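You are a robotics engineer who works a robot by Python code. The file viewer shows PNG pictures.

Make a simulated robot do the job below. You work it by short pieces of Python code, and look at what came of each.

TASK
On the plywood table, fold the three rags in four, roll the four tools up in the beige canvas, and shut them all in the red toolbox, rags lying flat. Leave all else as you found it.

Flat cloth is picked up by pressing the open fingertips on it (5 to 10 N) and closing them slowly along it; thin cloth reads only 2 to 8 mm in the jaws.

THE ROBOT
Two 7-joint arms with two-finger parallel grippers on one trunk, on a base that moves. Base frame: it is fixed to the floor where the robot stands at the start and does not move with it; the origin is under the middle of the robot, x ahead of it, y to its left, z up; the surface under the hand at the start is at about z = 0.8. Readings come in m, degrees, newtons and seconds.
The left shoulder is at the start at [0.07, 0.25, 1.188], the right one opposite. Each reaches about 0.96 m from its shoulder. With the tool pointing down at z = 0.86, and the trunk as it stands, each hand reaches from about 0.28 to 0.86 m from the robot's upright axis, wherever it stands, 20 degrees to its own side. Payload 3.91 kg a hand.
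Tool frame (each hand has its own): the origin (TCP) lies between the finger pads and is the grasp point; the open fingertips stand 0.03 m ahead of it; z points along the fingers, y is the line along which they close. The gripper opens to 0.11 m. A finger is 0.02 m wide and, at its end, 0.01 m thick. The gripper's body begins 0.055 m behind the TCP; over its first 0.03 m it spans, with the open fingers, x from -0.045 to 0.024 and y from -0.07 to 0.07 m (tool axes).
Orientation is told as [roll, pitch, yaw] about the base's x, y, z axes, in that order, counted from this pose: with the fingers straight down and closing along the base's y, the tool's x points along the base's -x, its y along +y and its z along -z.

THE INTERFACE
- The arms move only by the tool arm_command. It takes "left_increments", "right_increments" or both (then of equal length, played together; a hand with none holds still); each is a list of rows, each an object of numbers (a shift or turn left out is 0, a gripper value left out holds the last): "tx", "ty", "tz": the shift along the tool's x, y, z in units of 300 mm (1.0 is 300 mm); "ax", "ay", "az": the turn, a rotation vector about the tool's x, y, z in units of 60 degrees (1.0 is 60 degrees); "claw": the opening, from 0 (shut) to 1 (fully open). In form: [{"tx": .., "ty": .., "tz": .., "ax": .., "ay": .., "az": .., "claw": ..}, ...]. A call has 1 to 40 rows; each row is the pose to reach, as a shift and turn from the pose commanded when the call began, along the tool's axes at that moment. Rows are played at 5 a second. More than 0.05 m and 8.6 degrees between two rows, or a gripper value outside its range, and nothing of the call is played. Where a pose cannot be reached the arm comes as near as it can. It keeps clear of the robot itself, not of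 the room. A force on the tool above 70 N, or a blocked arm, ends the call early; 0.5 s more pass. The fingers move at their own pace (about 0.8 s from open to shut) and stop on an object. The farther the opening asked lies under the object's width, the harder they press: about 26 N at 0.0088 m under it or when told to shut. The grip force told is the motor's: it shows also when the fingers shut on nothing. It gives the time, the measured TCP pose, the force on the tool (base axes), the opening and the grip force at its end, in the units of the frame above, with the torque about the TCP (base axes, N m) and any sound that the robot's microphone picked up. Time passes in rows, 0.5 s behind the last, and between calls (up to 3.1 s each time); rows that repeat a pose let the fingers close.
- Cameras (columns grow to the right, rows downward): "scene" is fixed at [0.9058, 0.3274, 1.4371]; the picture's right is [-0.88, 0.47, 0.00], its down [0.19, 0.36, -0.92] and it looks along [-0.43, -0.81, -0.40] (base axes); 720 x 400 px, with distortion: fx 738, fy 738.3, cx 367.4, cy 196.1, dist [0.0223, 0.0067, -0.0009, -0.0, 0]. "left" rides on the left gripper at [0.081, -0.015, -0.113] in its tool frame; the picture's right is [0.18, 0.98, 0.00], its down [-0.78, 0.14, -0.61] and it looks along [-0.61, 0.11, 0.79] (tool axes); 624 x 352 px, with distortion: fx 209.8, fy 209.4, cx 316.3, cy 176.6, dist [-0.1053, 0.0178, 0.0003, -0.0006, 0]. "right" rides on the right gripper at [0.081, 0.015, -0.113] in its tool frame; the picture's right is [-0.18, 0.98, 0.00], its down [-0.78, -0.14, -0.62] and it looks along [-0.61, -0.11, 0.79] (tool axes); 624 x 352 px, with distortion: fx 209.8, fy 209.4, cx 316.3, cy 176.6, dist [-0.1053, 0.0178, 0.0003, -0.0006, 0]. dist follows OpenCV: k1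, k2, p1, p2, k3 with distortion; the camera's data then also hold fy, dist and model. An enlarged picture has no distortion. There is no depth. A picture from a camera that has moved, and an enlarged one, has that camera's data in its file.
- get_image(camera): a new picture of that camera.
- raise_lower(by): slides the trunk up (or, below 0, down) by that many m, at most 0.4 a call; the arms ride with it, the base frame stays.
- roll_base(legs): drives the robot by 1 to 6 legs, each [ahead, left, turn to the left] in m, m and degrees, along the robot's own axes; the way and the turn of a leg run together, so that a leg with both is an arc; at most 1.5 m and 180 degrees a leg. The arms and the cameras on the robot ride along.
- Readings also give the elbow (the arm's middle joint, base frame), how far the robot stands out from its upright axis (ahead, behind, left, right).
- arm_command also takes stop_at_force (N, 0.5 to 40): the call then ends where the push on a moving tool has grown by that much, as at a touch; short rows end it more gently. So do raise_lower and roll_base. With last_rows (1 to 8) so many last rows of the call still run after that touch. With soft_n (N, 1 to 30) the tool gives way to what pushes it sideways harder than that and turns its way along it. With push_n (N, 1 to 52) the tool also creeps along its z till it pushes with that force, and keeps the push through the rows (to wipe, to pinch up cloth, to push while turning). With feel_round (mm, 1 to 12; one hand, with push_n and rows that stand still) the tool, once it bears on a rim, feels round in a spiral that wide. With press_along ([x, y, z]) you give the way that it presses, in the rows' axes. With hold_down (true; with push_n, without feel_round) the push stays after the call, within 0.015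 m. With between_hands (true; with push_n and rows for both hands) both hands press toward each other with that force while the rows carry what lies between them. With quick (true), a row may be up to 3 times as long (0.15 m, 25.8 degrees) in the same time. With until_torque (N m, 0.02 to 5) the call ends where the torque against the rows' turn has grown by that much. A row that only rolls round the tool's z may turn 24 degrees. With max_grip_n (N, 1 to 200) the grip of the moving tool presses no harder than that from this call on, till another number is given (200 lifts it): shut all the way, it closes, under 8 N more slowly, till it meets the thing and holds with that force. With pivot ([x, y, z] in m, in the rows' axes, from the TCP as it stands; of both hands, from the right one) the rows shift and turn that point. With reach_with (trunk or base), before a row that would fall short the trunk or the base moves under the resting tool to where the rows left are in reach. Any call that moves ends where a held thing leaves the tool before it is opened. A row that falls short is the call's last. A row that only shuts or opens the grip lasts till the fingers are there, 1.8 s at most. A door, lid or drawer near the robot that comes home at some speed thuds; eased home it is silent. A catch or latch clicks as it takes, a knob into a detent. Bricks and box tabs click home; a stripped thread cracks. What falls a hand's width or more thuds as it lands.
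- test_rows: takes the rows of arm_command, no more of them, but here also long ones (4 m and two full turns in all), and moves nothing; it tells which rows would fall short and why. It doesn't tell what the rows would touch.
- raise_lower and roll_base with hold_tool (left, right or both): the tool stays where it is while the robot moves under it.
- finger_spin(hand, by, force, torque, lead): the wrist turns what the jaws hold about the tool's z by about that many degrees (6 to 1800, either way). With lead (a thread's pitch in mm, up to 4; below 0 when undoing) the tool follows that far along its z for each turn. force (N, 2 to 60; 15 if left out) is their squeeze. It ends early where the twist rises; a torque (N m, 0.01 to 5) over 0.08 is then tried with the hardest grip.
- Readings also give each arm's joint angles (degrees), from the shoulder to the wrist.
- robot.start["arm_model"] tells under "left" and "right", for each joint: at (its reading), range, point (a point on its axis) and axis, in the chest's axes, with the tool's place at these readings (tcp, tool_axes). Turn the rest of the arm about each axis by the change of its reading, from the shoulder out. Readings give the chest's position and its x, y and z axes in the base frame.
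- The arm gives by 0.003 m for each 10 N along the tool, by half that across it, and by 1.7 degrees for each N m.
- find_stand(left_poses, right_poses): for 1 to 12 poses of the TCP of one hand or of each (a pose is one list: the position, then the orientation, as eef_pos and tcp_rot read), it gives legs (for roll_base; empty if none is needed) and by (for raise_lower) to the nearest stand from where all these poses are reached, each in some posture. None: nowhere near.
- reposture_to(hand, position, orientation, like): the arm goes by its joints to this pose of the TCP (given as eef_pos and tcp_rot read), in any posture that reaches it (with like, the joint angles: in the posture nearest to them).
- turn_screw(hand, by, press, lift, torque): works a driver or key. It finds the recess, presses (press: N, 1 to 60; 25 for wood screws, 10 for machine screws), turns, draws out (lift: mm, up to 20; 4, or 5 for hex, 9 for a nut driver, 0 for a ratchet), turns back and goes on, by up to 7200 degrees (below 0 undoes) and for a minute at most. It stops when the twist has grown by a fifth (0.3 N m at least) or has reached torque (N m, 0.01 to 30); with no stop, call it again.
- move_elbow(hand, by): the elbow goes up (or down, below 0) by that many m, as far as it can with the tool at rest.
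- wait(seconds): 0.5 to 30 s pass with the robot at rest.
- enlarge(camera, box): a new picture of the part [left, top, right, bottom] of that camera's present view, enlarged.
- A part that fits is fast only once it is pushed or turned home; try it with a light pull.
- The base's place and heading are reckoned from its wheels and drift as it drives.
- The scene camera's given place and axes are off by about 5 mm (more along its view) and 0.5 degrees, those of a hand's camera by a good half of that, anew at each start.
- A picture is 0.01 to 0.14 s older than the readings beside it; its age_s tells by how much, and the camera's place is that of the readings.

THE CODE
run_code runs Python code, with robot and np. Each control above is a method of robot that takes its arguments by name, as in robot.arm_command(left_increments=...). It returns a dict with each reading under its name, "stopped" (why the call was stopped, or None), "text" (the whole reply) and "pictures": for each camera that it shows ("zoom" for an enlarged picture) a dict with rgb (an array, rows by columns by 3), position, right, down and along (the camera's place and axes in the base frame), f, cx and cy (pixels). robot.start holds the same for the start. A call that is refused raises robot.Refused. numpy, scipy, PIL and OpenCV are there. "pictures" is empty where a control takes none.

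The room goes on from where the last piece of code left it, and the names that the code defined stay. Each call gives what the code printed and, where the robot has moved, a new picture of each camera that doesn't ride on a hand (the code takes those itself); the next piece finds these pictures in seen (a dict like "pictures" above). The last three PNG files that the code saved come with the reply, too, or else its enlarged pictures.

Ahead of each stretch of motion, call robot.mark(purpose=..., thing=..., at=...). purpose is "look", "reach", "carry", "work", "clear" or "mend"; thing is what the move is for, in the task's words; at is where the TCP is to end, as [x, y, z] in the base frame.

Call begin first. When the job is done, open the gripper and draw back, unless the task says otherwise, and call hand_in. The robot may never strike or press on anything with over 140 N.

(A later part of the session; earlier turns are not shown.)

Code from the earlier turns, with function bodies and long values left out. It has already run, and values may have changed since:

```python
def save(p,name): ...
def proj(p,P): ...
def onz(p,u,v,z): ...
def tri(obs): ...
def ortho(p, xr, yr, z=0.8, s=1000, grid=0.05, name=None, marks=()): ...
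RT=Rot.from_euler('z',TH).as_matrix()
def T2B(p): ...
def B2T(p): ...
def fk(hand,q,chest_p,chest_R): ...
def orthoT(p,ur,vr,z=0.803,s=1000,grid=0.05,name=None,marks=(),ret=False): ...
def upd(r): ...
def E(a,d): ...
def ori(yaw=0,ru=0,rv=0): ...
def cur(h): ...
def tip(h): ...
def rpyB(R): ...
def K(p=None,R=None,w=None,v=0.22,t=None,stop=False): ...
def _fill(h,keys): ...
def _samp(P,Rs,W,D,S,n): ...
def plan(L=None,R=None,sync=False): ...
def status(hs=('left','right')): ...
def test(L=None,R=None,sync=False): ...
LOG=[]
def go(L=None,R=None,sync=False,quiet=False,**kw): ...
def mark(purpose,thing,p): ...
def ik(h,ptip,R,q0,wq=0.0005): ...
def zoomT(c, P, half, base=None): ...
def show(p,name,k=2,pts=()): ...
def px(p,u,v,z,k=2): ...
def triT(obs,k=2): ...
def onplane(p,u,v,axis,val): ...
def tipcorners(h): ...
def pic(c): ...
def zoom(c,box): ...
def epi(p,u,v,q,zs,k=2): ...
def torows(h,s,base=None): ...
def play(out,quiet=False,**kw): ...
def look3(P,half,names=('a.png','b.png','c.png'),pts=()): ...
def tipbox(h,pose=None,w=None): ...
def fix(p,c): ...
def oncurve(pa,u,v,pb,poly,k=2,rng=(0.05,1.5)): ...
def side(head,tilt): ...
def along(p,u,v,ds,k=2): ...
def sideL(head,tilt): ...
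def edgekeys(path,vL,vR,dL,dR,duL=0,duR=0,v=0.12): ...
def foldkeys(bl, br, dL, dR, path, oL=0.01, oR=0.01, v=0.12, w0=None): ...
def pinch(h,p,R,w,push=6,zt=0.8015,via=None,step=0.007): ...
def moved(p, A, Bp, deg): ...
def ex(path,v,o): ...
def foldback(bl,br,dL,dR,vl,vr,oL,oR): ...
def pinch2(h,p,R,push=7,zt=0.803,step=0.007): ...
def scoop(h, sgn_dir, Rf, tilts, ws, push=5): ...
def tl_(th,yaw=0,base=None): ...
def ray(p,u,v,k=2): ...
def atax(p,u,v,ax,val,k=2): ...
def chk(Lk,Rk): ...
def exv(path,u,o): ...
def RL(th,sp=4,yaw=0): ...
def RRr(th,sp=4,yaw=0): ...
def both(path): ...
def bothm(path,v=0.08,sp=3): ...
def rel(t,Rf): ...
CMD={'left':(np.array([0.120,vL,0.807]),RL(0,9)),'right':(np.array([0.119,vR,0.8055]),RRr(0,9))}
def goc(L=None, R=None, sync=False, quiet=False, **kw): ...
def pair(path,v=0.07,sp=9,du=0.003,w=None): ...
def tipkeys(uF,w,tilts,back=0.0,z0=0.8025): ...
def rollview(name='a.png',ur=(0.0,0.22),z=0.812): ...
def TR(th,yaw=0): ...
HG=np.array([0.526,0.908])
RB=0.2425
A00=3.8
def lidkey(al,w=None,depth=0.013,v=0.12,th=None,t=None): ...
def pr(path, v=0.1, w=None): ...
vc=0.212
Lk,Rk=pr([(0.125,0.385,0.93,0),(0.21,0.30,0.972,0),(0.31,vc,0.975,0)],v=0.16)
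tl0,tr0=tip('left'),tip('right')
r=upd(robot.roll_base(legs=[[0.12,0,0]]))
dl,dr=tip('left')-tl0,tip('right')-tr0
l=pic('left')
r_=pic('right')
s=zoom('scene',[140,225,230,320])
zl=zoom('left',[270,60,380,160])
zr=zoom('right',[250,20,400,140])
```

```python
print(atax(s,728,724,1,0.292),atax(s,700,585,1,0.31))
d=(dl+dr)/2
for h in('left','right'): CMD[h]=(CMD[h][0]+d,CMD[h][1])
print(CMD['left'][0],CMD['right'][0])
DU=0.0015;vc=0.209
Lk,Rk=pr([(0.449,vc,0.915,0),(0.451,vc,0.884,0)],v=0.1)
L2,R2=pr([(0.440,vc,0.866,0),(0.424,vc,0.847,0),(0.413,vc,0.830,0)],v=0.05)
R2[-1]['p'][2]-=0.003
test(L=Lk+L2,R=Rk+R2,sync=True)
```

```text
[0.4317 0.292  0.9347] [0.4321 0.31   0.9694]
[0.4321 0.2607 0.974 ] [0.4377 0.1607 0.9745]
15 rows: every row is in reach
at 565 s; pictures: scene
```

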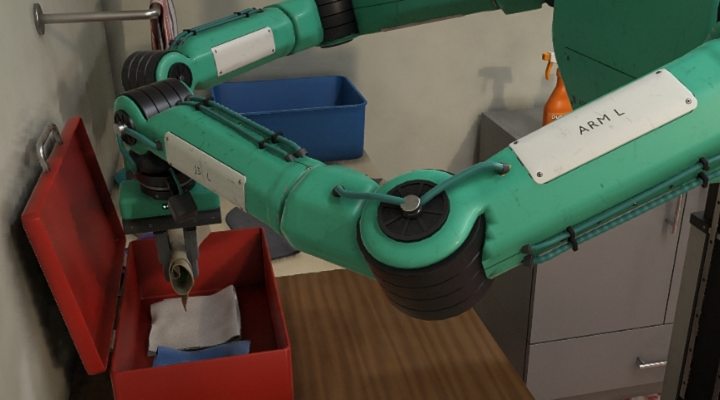

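```python
Lk,Rk=pr([(0.446,vc,0.915,0),(0.448,vc,0.875,0)],v=0.1)
L2,R2=pr([(0.438,vc,0.858,0),(0.423,vc,0.842,0),(0.411,vc,0.829,0)],v=0.05)
R2[-1]['p'][2]-=0.003
goc(L=Lk+L2,R=Rk+R2,sync=True)
s=zoom('scene',[60,200,340,400]);show(s,'a.png');zl=zoom('left',[220,30,440,205]);show(zl,'b.png');zr=zoom('right',[200,0,420,205]);show(zr,'c.png')
```

```text
t 568.6
left tip [0.4095 0.2585 0.8303] z [ 0.01 -0.15 -0.99] x [-0.01  0.99 -0.15] w 0.018 g 23.6 F [-0.4 -1.2 -2.5] q [54.9, 0.5, -71.4, 58.4, 56.0, -77.9, -36.0]
right tip [0.4094 0.1576 0.8292] z [-0.01  0.17 -0.99] x [ 0.   -0.99 -0.17] w 0.018 g 20.7 F [0.2 0.7 1.8] q [61.9, 34.2, -85.5, 77.0, 77.1, -67.7, -48.4]
at 570 s; pictures: scene, a.png, b.png, c.png
```

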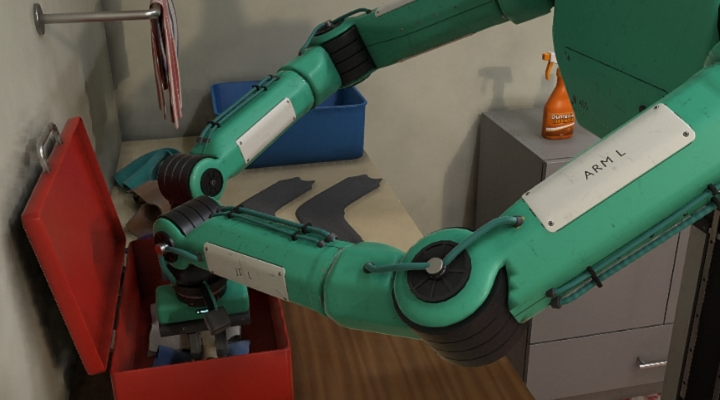

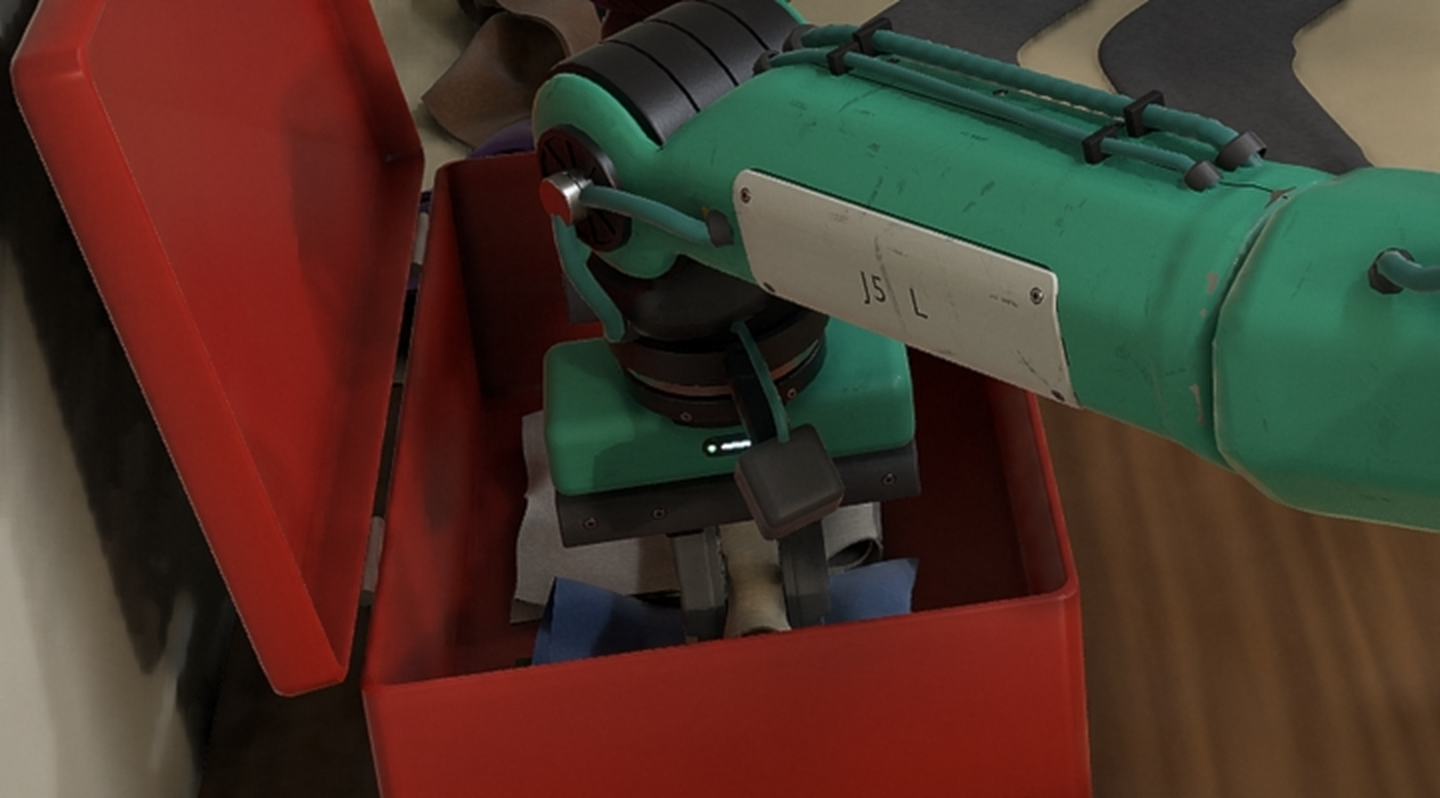

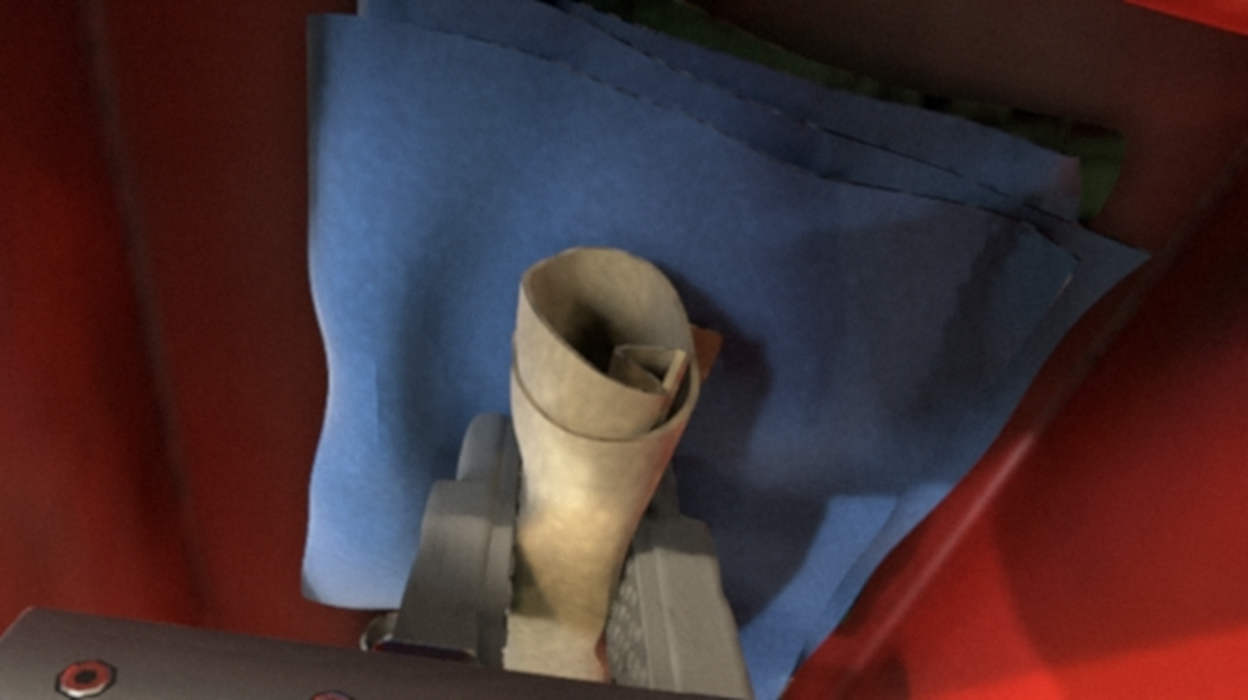

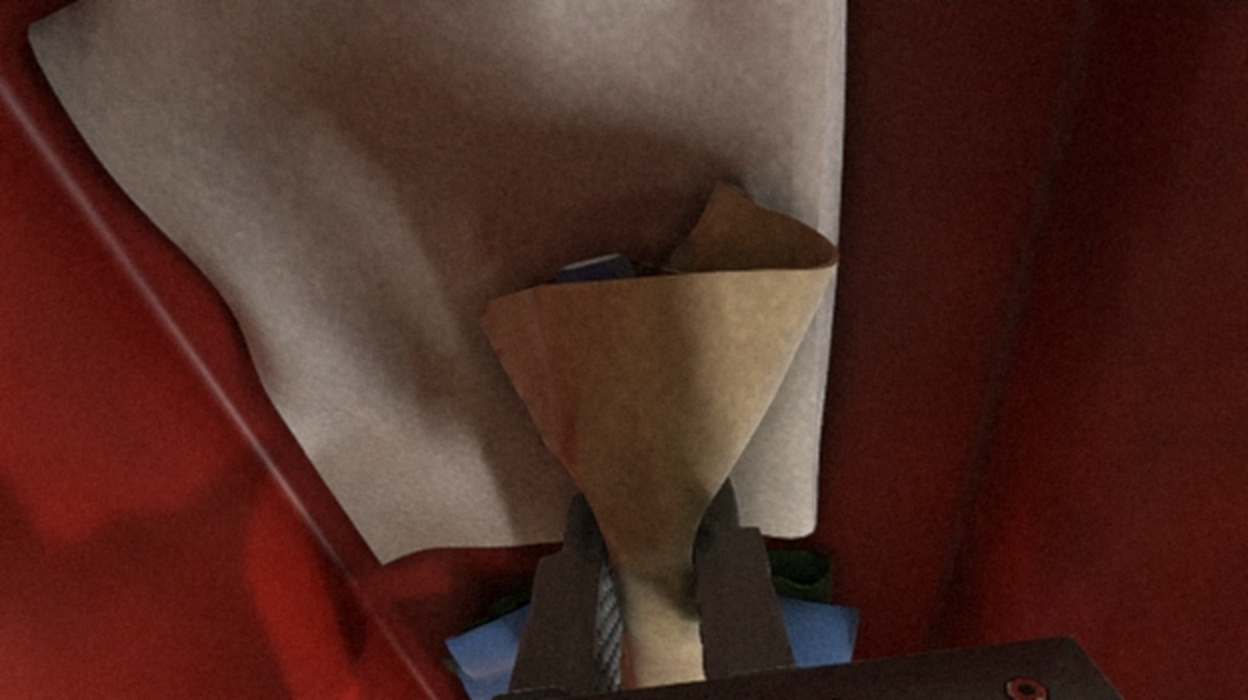

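```python
Lk,Rk=pr([(0.409,vc,0.821,0)],v=0.03);Rk[-1]['p'][2]-=0.003
goc(L=Lk,R=Rk,sync=True)
mark('clear','canvas roll',[0.425,vc,0.90])
Lk,Rk=pr([(0.410,vc,0.8215,0,0.016),(0.416,vc,0.823,0,0.036),(0.423,vc,0.828,0,0.068)],v=0.03)
for k,t in zip(Lk+Rk,[0.4,0.6,0.7]*2): k['t']=t
for k in Rk: k['p'][2]-=0.003
goc(L=Lk,R=Rk,sync=True)
zl=zoom('left',[220,30,440,205]);show(zl,'b.png');zr=zoom('right',[200,0,420,205]);show(zr,'c.png')
```

```text
t 571.5
left tip [0.4078 0.2584 0.822 ] z [ 0.01 -0.15 -0.99] x [-0.01  0.99 -0.15] w 0.018 g 23.1 F [-0.4  0.2 -2.2] q [54.3, 0.3, -71.6, 57.8, 55.7, -77.1, -36.3]
right tip [0.4077 0.1575 0.8204] z [-0.01  0.16 -0.99] x [ 0.   -0.99 -0.16] w 0.018 g 20.5 F [ 0.2 -0.7  1.8] q [61.2, 33.9, -85.7, 76.4, 76.7, -67.1, -48.6]
t 574.7
left tip [0.4219 0.2599 0.8301] z [ 0.   -0.15 -0.99] x [-0.01  0.99 -0.15] w 0.0685 g 0.1 F [ 0.2 -0.3 -0.3] q [56.2, -0.3, -71.9, 55.1, 57.8, -76.8, -38.1]
right tip [0.4212 0.1592 0.827 ] z [-0.01  0.15 -0.99] x [ 0.   -0.99 -0.15] w 0.068 g 0.1 F [-0.6 -0.2  0. ] q [62.1, 32.4, -85.2, 73.8, 77.3, -68.5, -49.9]
at 575 s; pictures: scene, b.png, c.png
```

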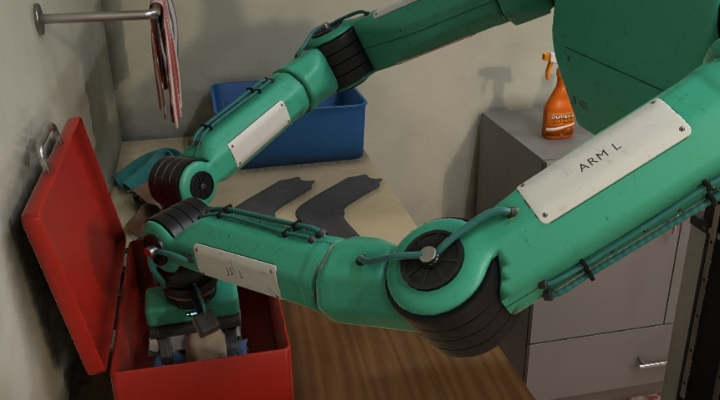

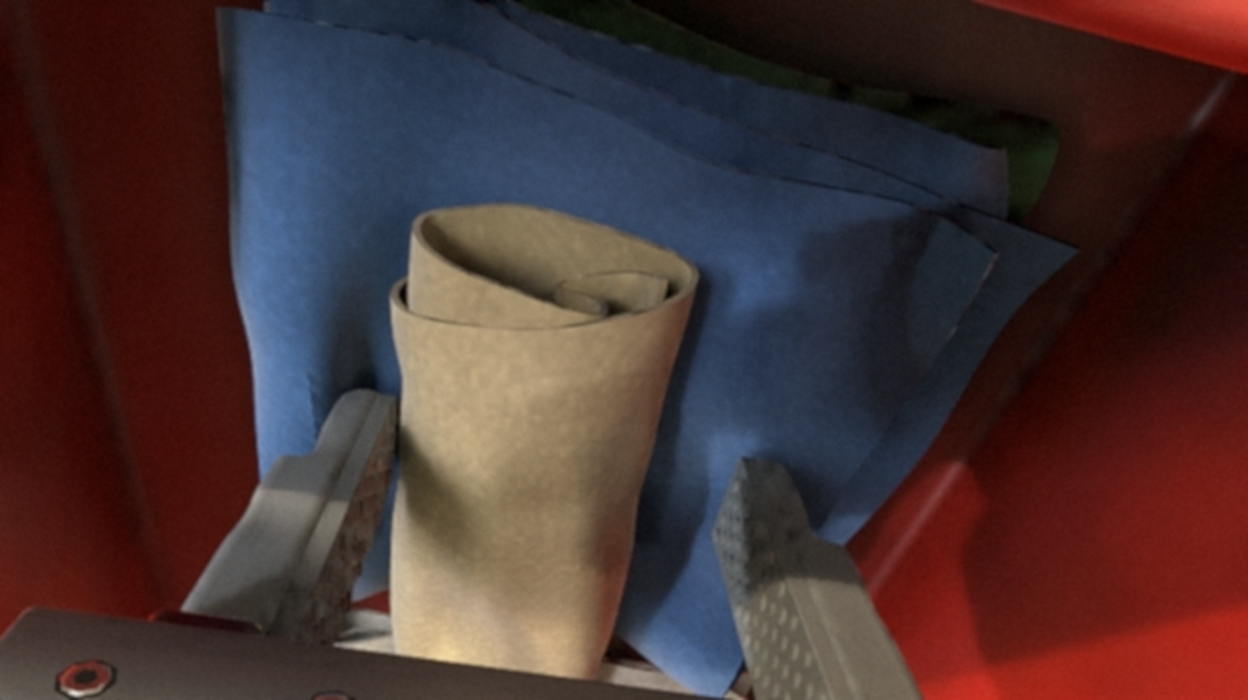

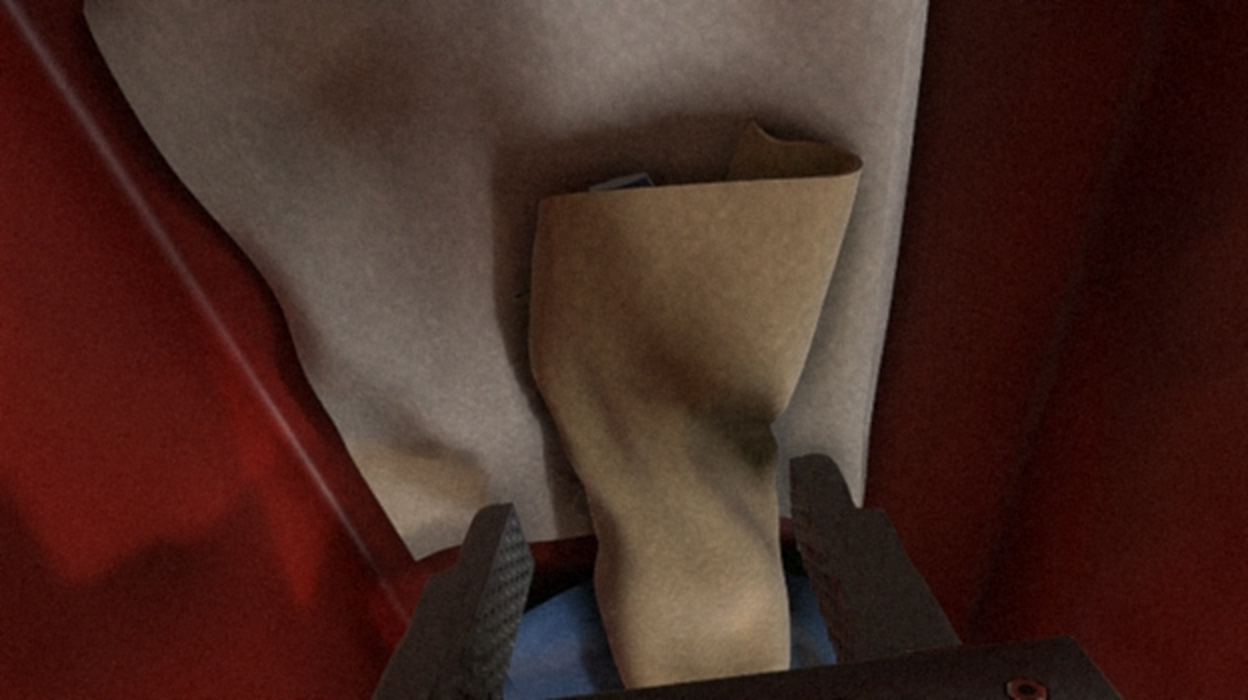

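```python
Lk=[K([0.4175,0.259,0.85],RL(0,9),v=0.06),K([0.41,0.265,0.915],RL(2,9),v=0.14),K([0.385,0.295,0.97],RL(8,6),v=0.16)]
Rk=[K([0.4195,0.159,0.85],RRr(0,9),v=0.06),K([0.412,0.157,0.915],RRr(2,9),v=0.14),K([0.395,0.15,0.97],RRr(10,6),v=0.16)]
goc(L=Lk,R=Rk,sync=True)
s=zoom('scene',[60,200,340,400]);show(s,'a.png');zl=zoom('left',[200,0,440,205]);show(zl,'b.png');zr=zoom('right',[190,0,430,205]);show(zr,'c.png')
```

```text
t 577.0
left tip [0.384  0.2956 0.9727] z [ 0.14 -0.1  -0.98] x [ 0.01  0.99 -0.1 ] w 0.0685 g 0.1 F [ 0.1 -0.2 -0.2] q [61.2, 10.7, -70.2, 86.2, 54.7, -91.8, -22.4]
right tip [0.3936 0.1498 0.9721] z [ 0.16  0.11 -0.98] x [ 0.03 -0.99 -0.1 ] w 0.068 g 0.0 F [-0.5 -0.4 -0.1] q [71.4, 43.6, -83.9, 99.4, 71.1, -75.1, -35.0]
at 577 s; pictures: scene, a.png, b.png, c.png
```

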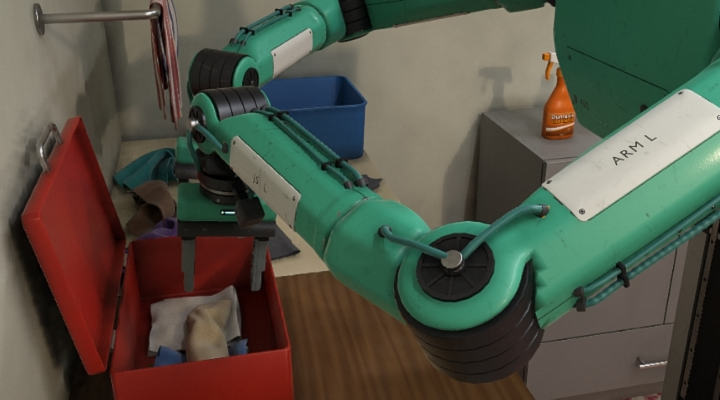

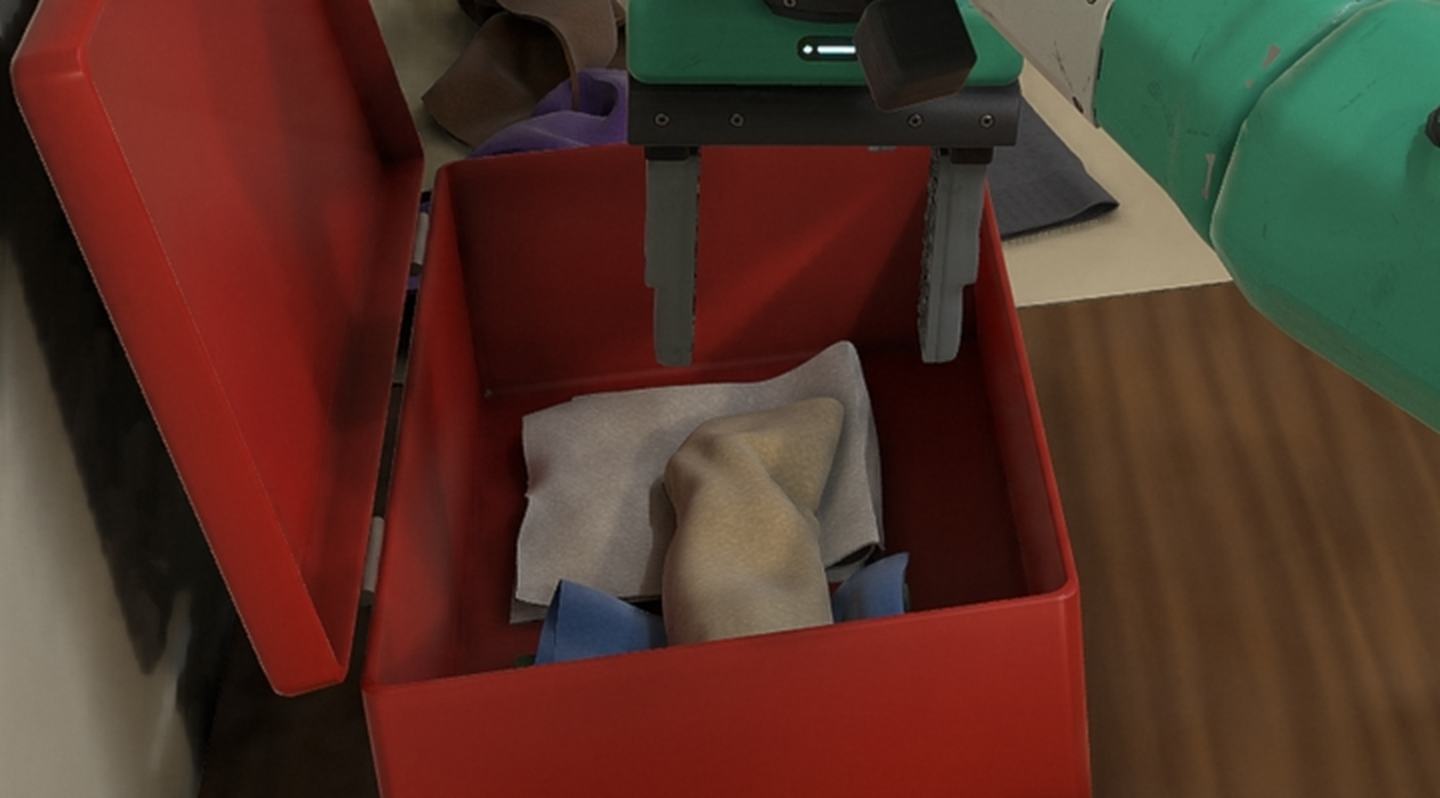

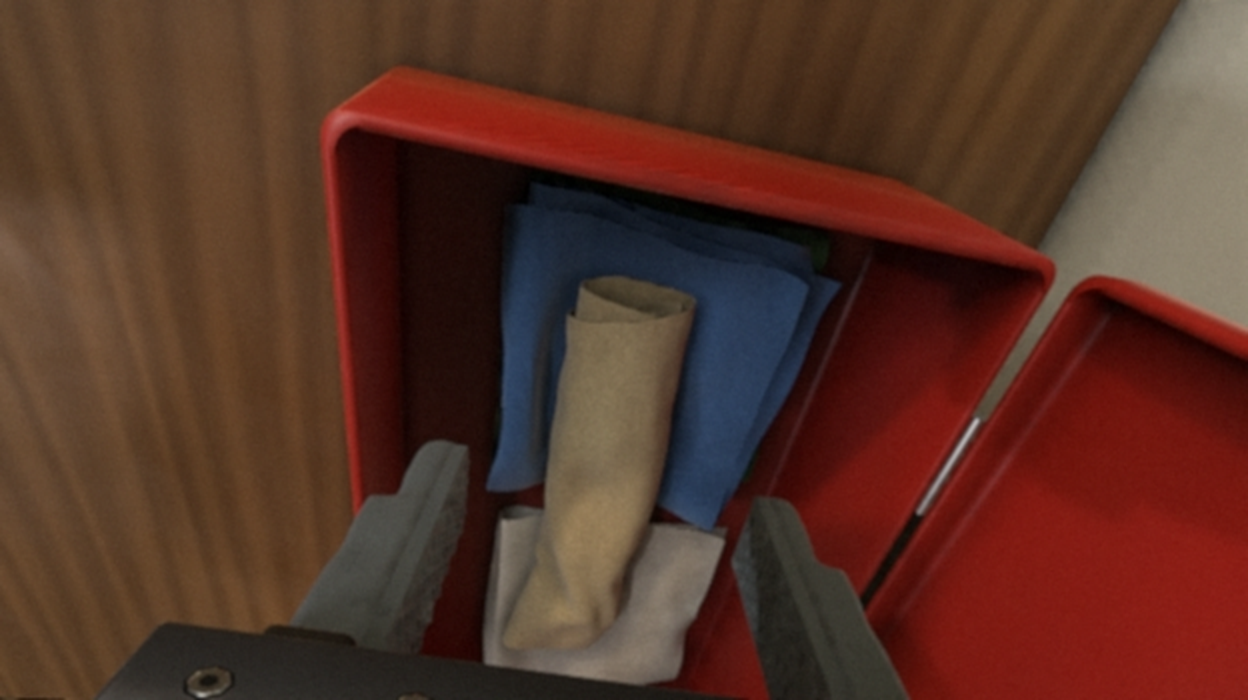

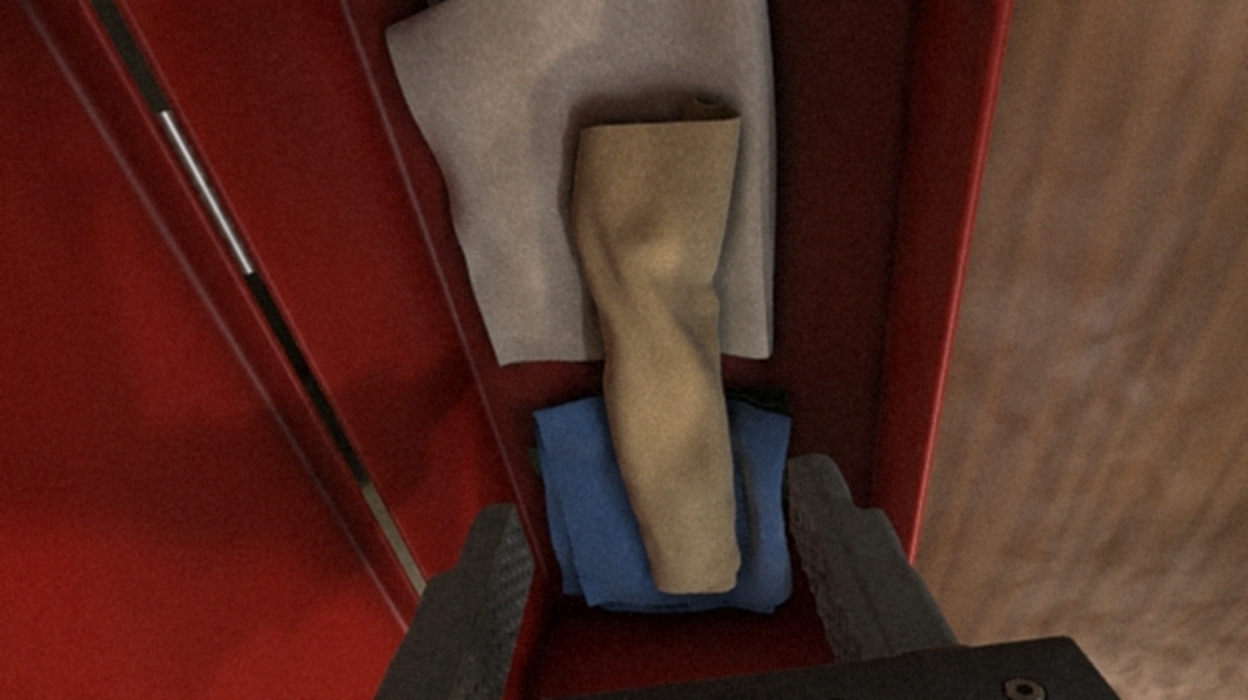

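```python
print('blue far-right',triT([(s,562,580),(zl,712,528),(zr,535,412)]))
print('blue near-right',triT([(s,905,552),(zl,487,490),(zr,790,418)]))
print('grey near-right',triT([(s,848,342),(zl,484,662)]))
print('grey far-right',triT([(s,524,415),(zr,388,30)]))
print('blue near-left',triT([(zl,514,205),(zr,790,596)]))
print('roll right near',triT([(s,838,402),(zr,740,118),(zl,503,645)]))
print(HG,RB,A00)
print([l for l in LOG if 'lid' in l][:1])
for al in(96,70,40,0): k=lidkey(al);print(al,k['p'].round(3))
r_=pic('right');show(r_,'a.png',pts=[(0.577,0.188,1.143)]);s2=zoom('scene',[0,90,130,220]);show(s2,'b.png',pts=[(0.577,0.188,1.143)])
```

```text
blue far-right (array([0.4794, 0.1908, 0.8257]), [[-2.8, -4.5], [-0.7, -3.2], [0.5, -1.1]])
blue near-right (array([0.3578, 0.2038, 0.827 ]), [[-0.9, -3.8], [1.6, -3.1], [1.9, -1.5]])
grey near-right (array([0.3654, 0.0857, 0.8438]), [[5.6, 0.6], [3.6, 0.8]])
grey far-right (array([0.4986, 0.0502, 0.8078]), [[-0.2, 0.0], [0.1, 0.0]])
blue near-left (array([0.3602, 0.3249, 0.8195]), [[0.8, 0.1], [0.5, -0.0]])
roll right near (array([0.3744, 0.0905, 0.8261]), [[1.1, -5.6], [0.7, -2.2], [1.6, -3.8]])
[0.526 0.908] 0.2425 3.8
[]
96 [0.575 0.188 1.136]
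70 [0.467 0.188 1.132]
40 [0.362 0.188 1.068]
0 [0.296 0.188 0.92 ]
at 577 s; pictures: a.png, b.png
```

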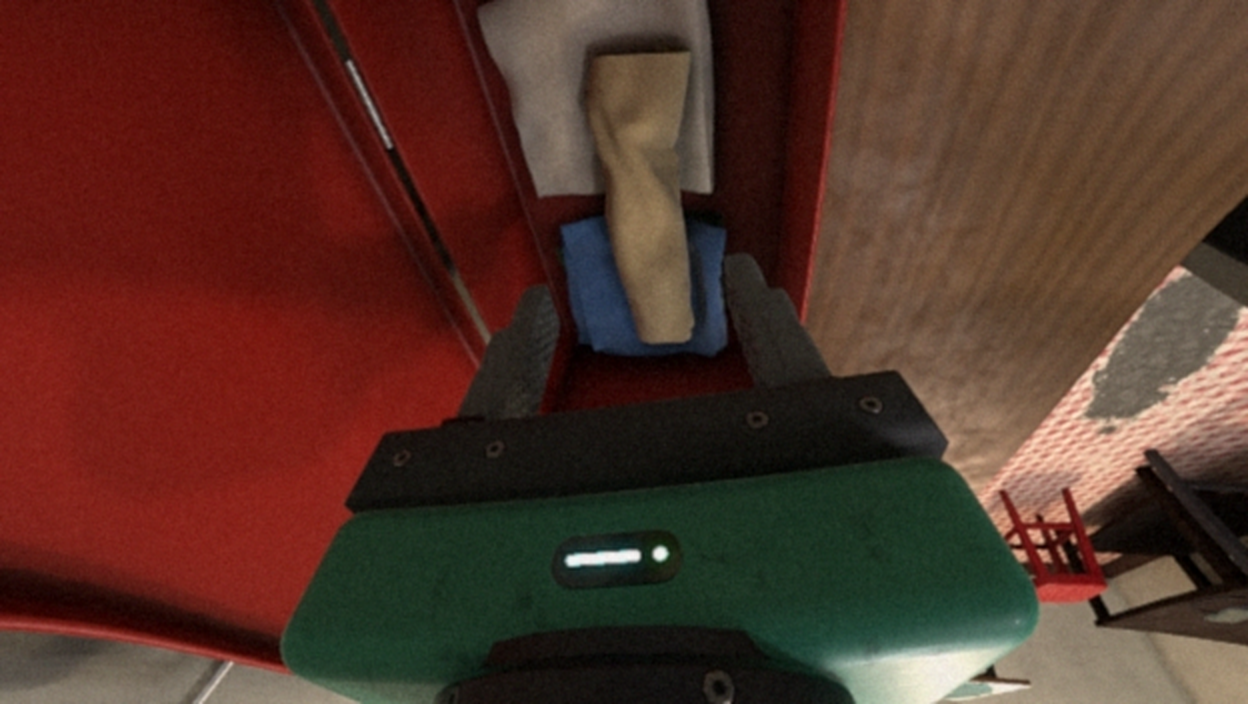

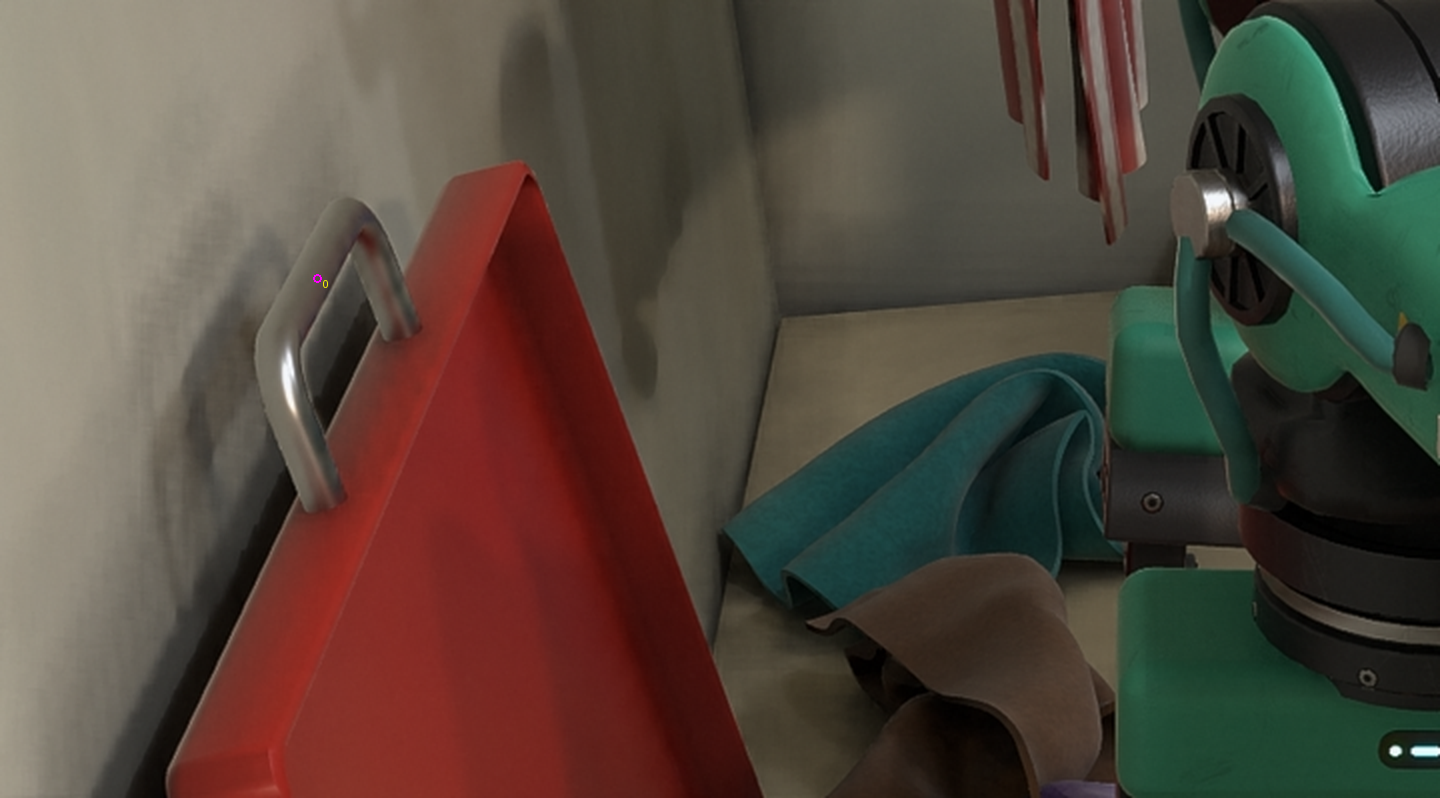

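```python
print('wall',[atax(zl,*q,2,0.7995) for q in[(1040,248),(1110,125),(1180,5)]])
print('lid corner',atax(zl,1100,280,2,0.91),'rim corner',atax(zl,1050,262,2,0.907))
print('hinge right',atax(zr,165,113,2,0.908),atax(zr,250,272,2,0.908))
bar=np.array([0.577,0.188,1.143]);R0=TR(40)
Lk=[K([0.30,0.42,1.0],RL(12,3),v=0.25),K([0.17,0.60,1.0],tl_(12),w=0.08,v=0.25)]
Rk=[K([0.42,0.16,1.06],TR(22),w=0.04,v=0.22),K([0.475,0.18,1.15],TR(36),w=0.022,v=0.22),K(bar-0.035*R0[:,2],R0,w=0.019,v=0.15)]
print(Rk[-1]['p'])
test(L=Lk,R=Rk)
arc=[lidkey(al,w=0.0135,th=70-30*al/96) for al in(96,84,70,55,40,25,12,4,0)]
test(R=Rk+arc+[K([0.228,0.19,0.937],TR(70))])
```

```text
wall [array([0.602 , 0.3418, 0.7995]), array([0.6009, 0.3886, 0.7995]), array([0.6008, 0.4256, 0.7995])]
lid corner [0.5365 0.354  0.91  ] rim corner [0.5187 0.3556 0.907 ]
hinge right [0.5216 0.057  0.908 ] [0.5224 0.0967 0.908 ]
[0.5545 0.188  1.1698]
10 rows: every row is in reach
35 rows: every row is in reach
at 577 s; pictures: scene
```

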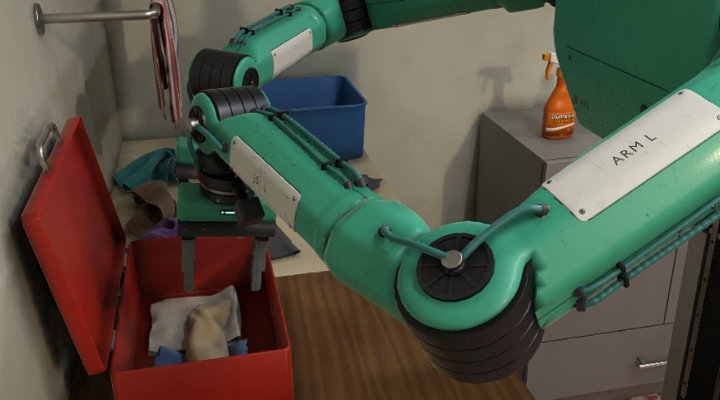

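```python
mark('reach','toolbox lid handle',[0.584,0.188,1.135])
go(L=Lk,R=Rk)
zr=zoom('right',[230,60,410,205]);show(zr,'a.png',pts=[bar,bar+[0,-0.04,0],bar+[0,0.04,0]])
s2=zoom('scene',[0,70,130,200]);show(s2,'b.png',pts=[bar,tip('right')])
```

```text
t 580.2 rows 10
left tip [0.1705 0.5998 0.9989] z [ 0.2  -0.   -0.98] x [0. 1. 0.] w 0.0785 g 0.0 F [ 0.1 -0.2  0. ] q [48.0, 63.5, -65.8, 141.3, 56.4, -91.2, -17.2]
right tip [0.5543 0.1868 1.1694] z [ 0.64 -0.   -0.77] x [-0. -1.  0.] w 0.023 g 0.0 F [-0.3 -0.7  0.2] q [86.3, 33.2, -81.1, 89.7, 53.2, -74.3, -31.7]
at 580 s; pictures: scene, a.png, b.png
```

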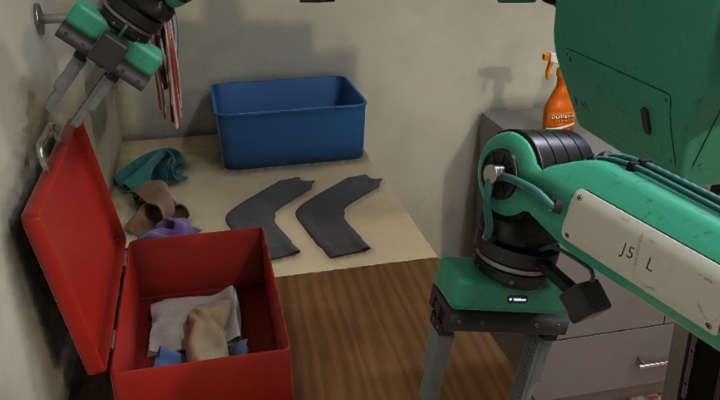

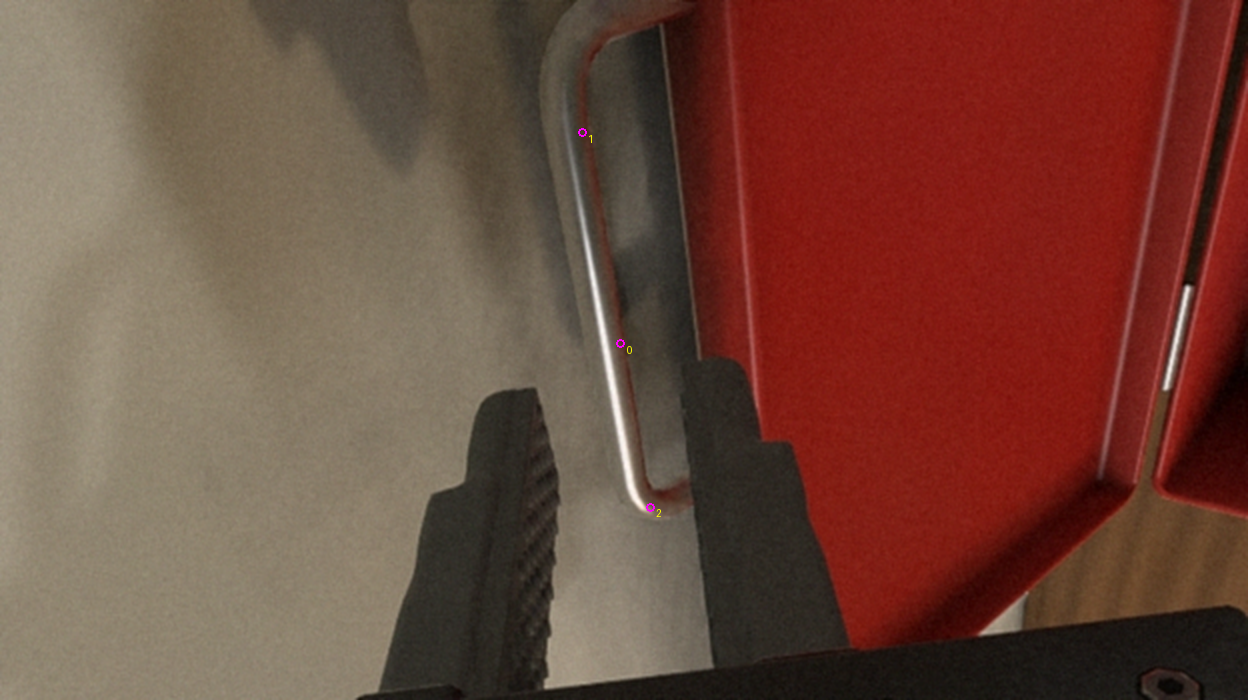

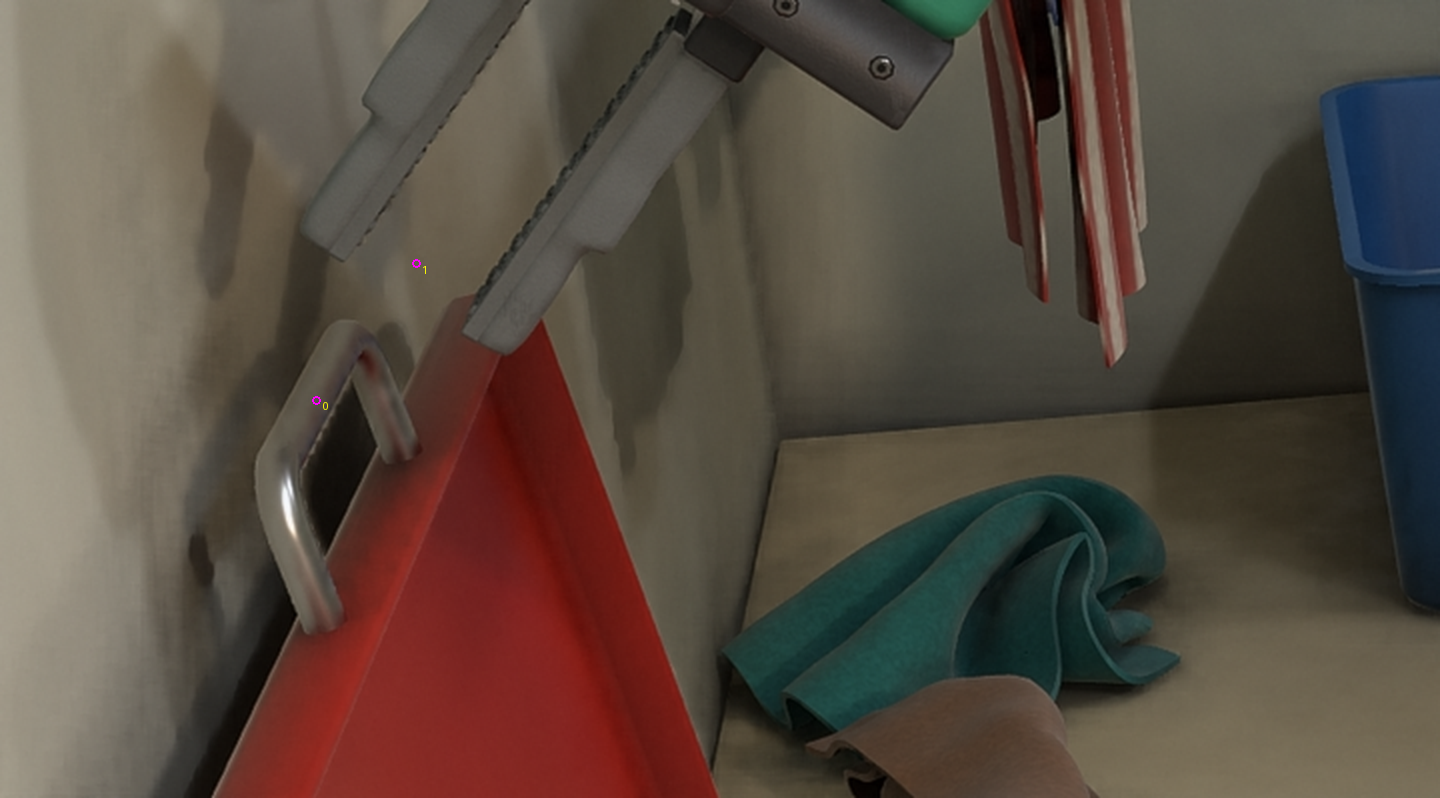

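```python
bar=np.array([0.5787,0.188,1.1445]);R0=TR(46)
go(R=[K(bar-0.012*R0[:,2],R0,w=0.0165,v=0.06)],quiet=True)
zr=zoom('right',[250,80,390,190]);show(zr,'c.png',pts=[bar,tip('right')])
r=go(R=[K(bar+0.009*R0[:,2],R0,v=0.025)],stop_at_force=3)
zr=zoom('right',[250,80,390,190]);show(zr,'a.png')
s2=zoom('scene',[10,95,100,185]);show(s2,'b.png')
```

```text
t 582.9 rows 6
right tip [0.5855 0.1883 1.1382] z [ 0.72  0.   -0.69] x [ 0. -1. -0.] w 0.018 g 0.1 F [-0.5 -0.5  0.5] q [82.6, 31.9, -82.4, 86.5, 44.3, -67.0, -29.2]
at 583 s; pictures: scene, c.png, a.png, b.png
```

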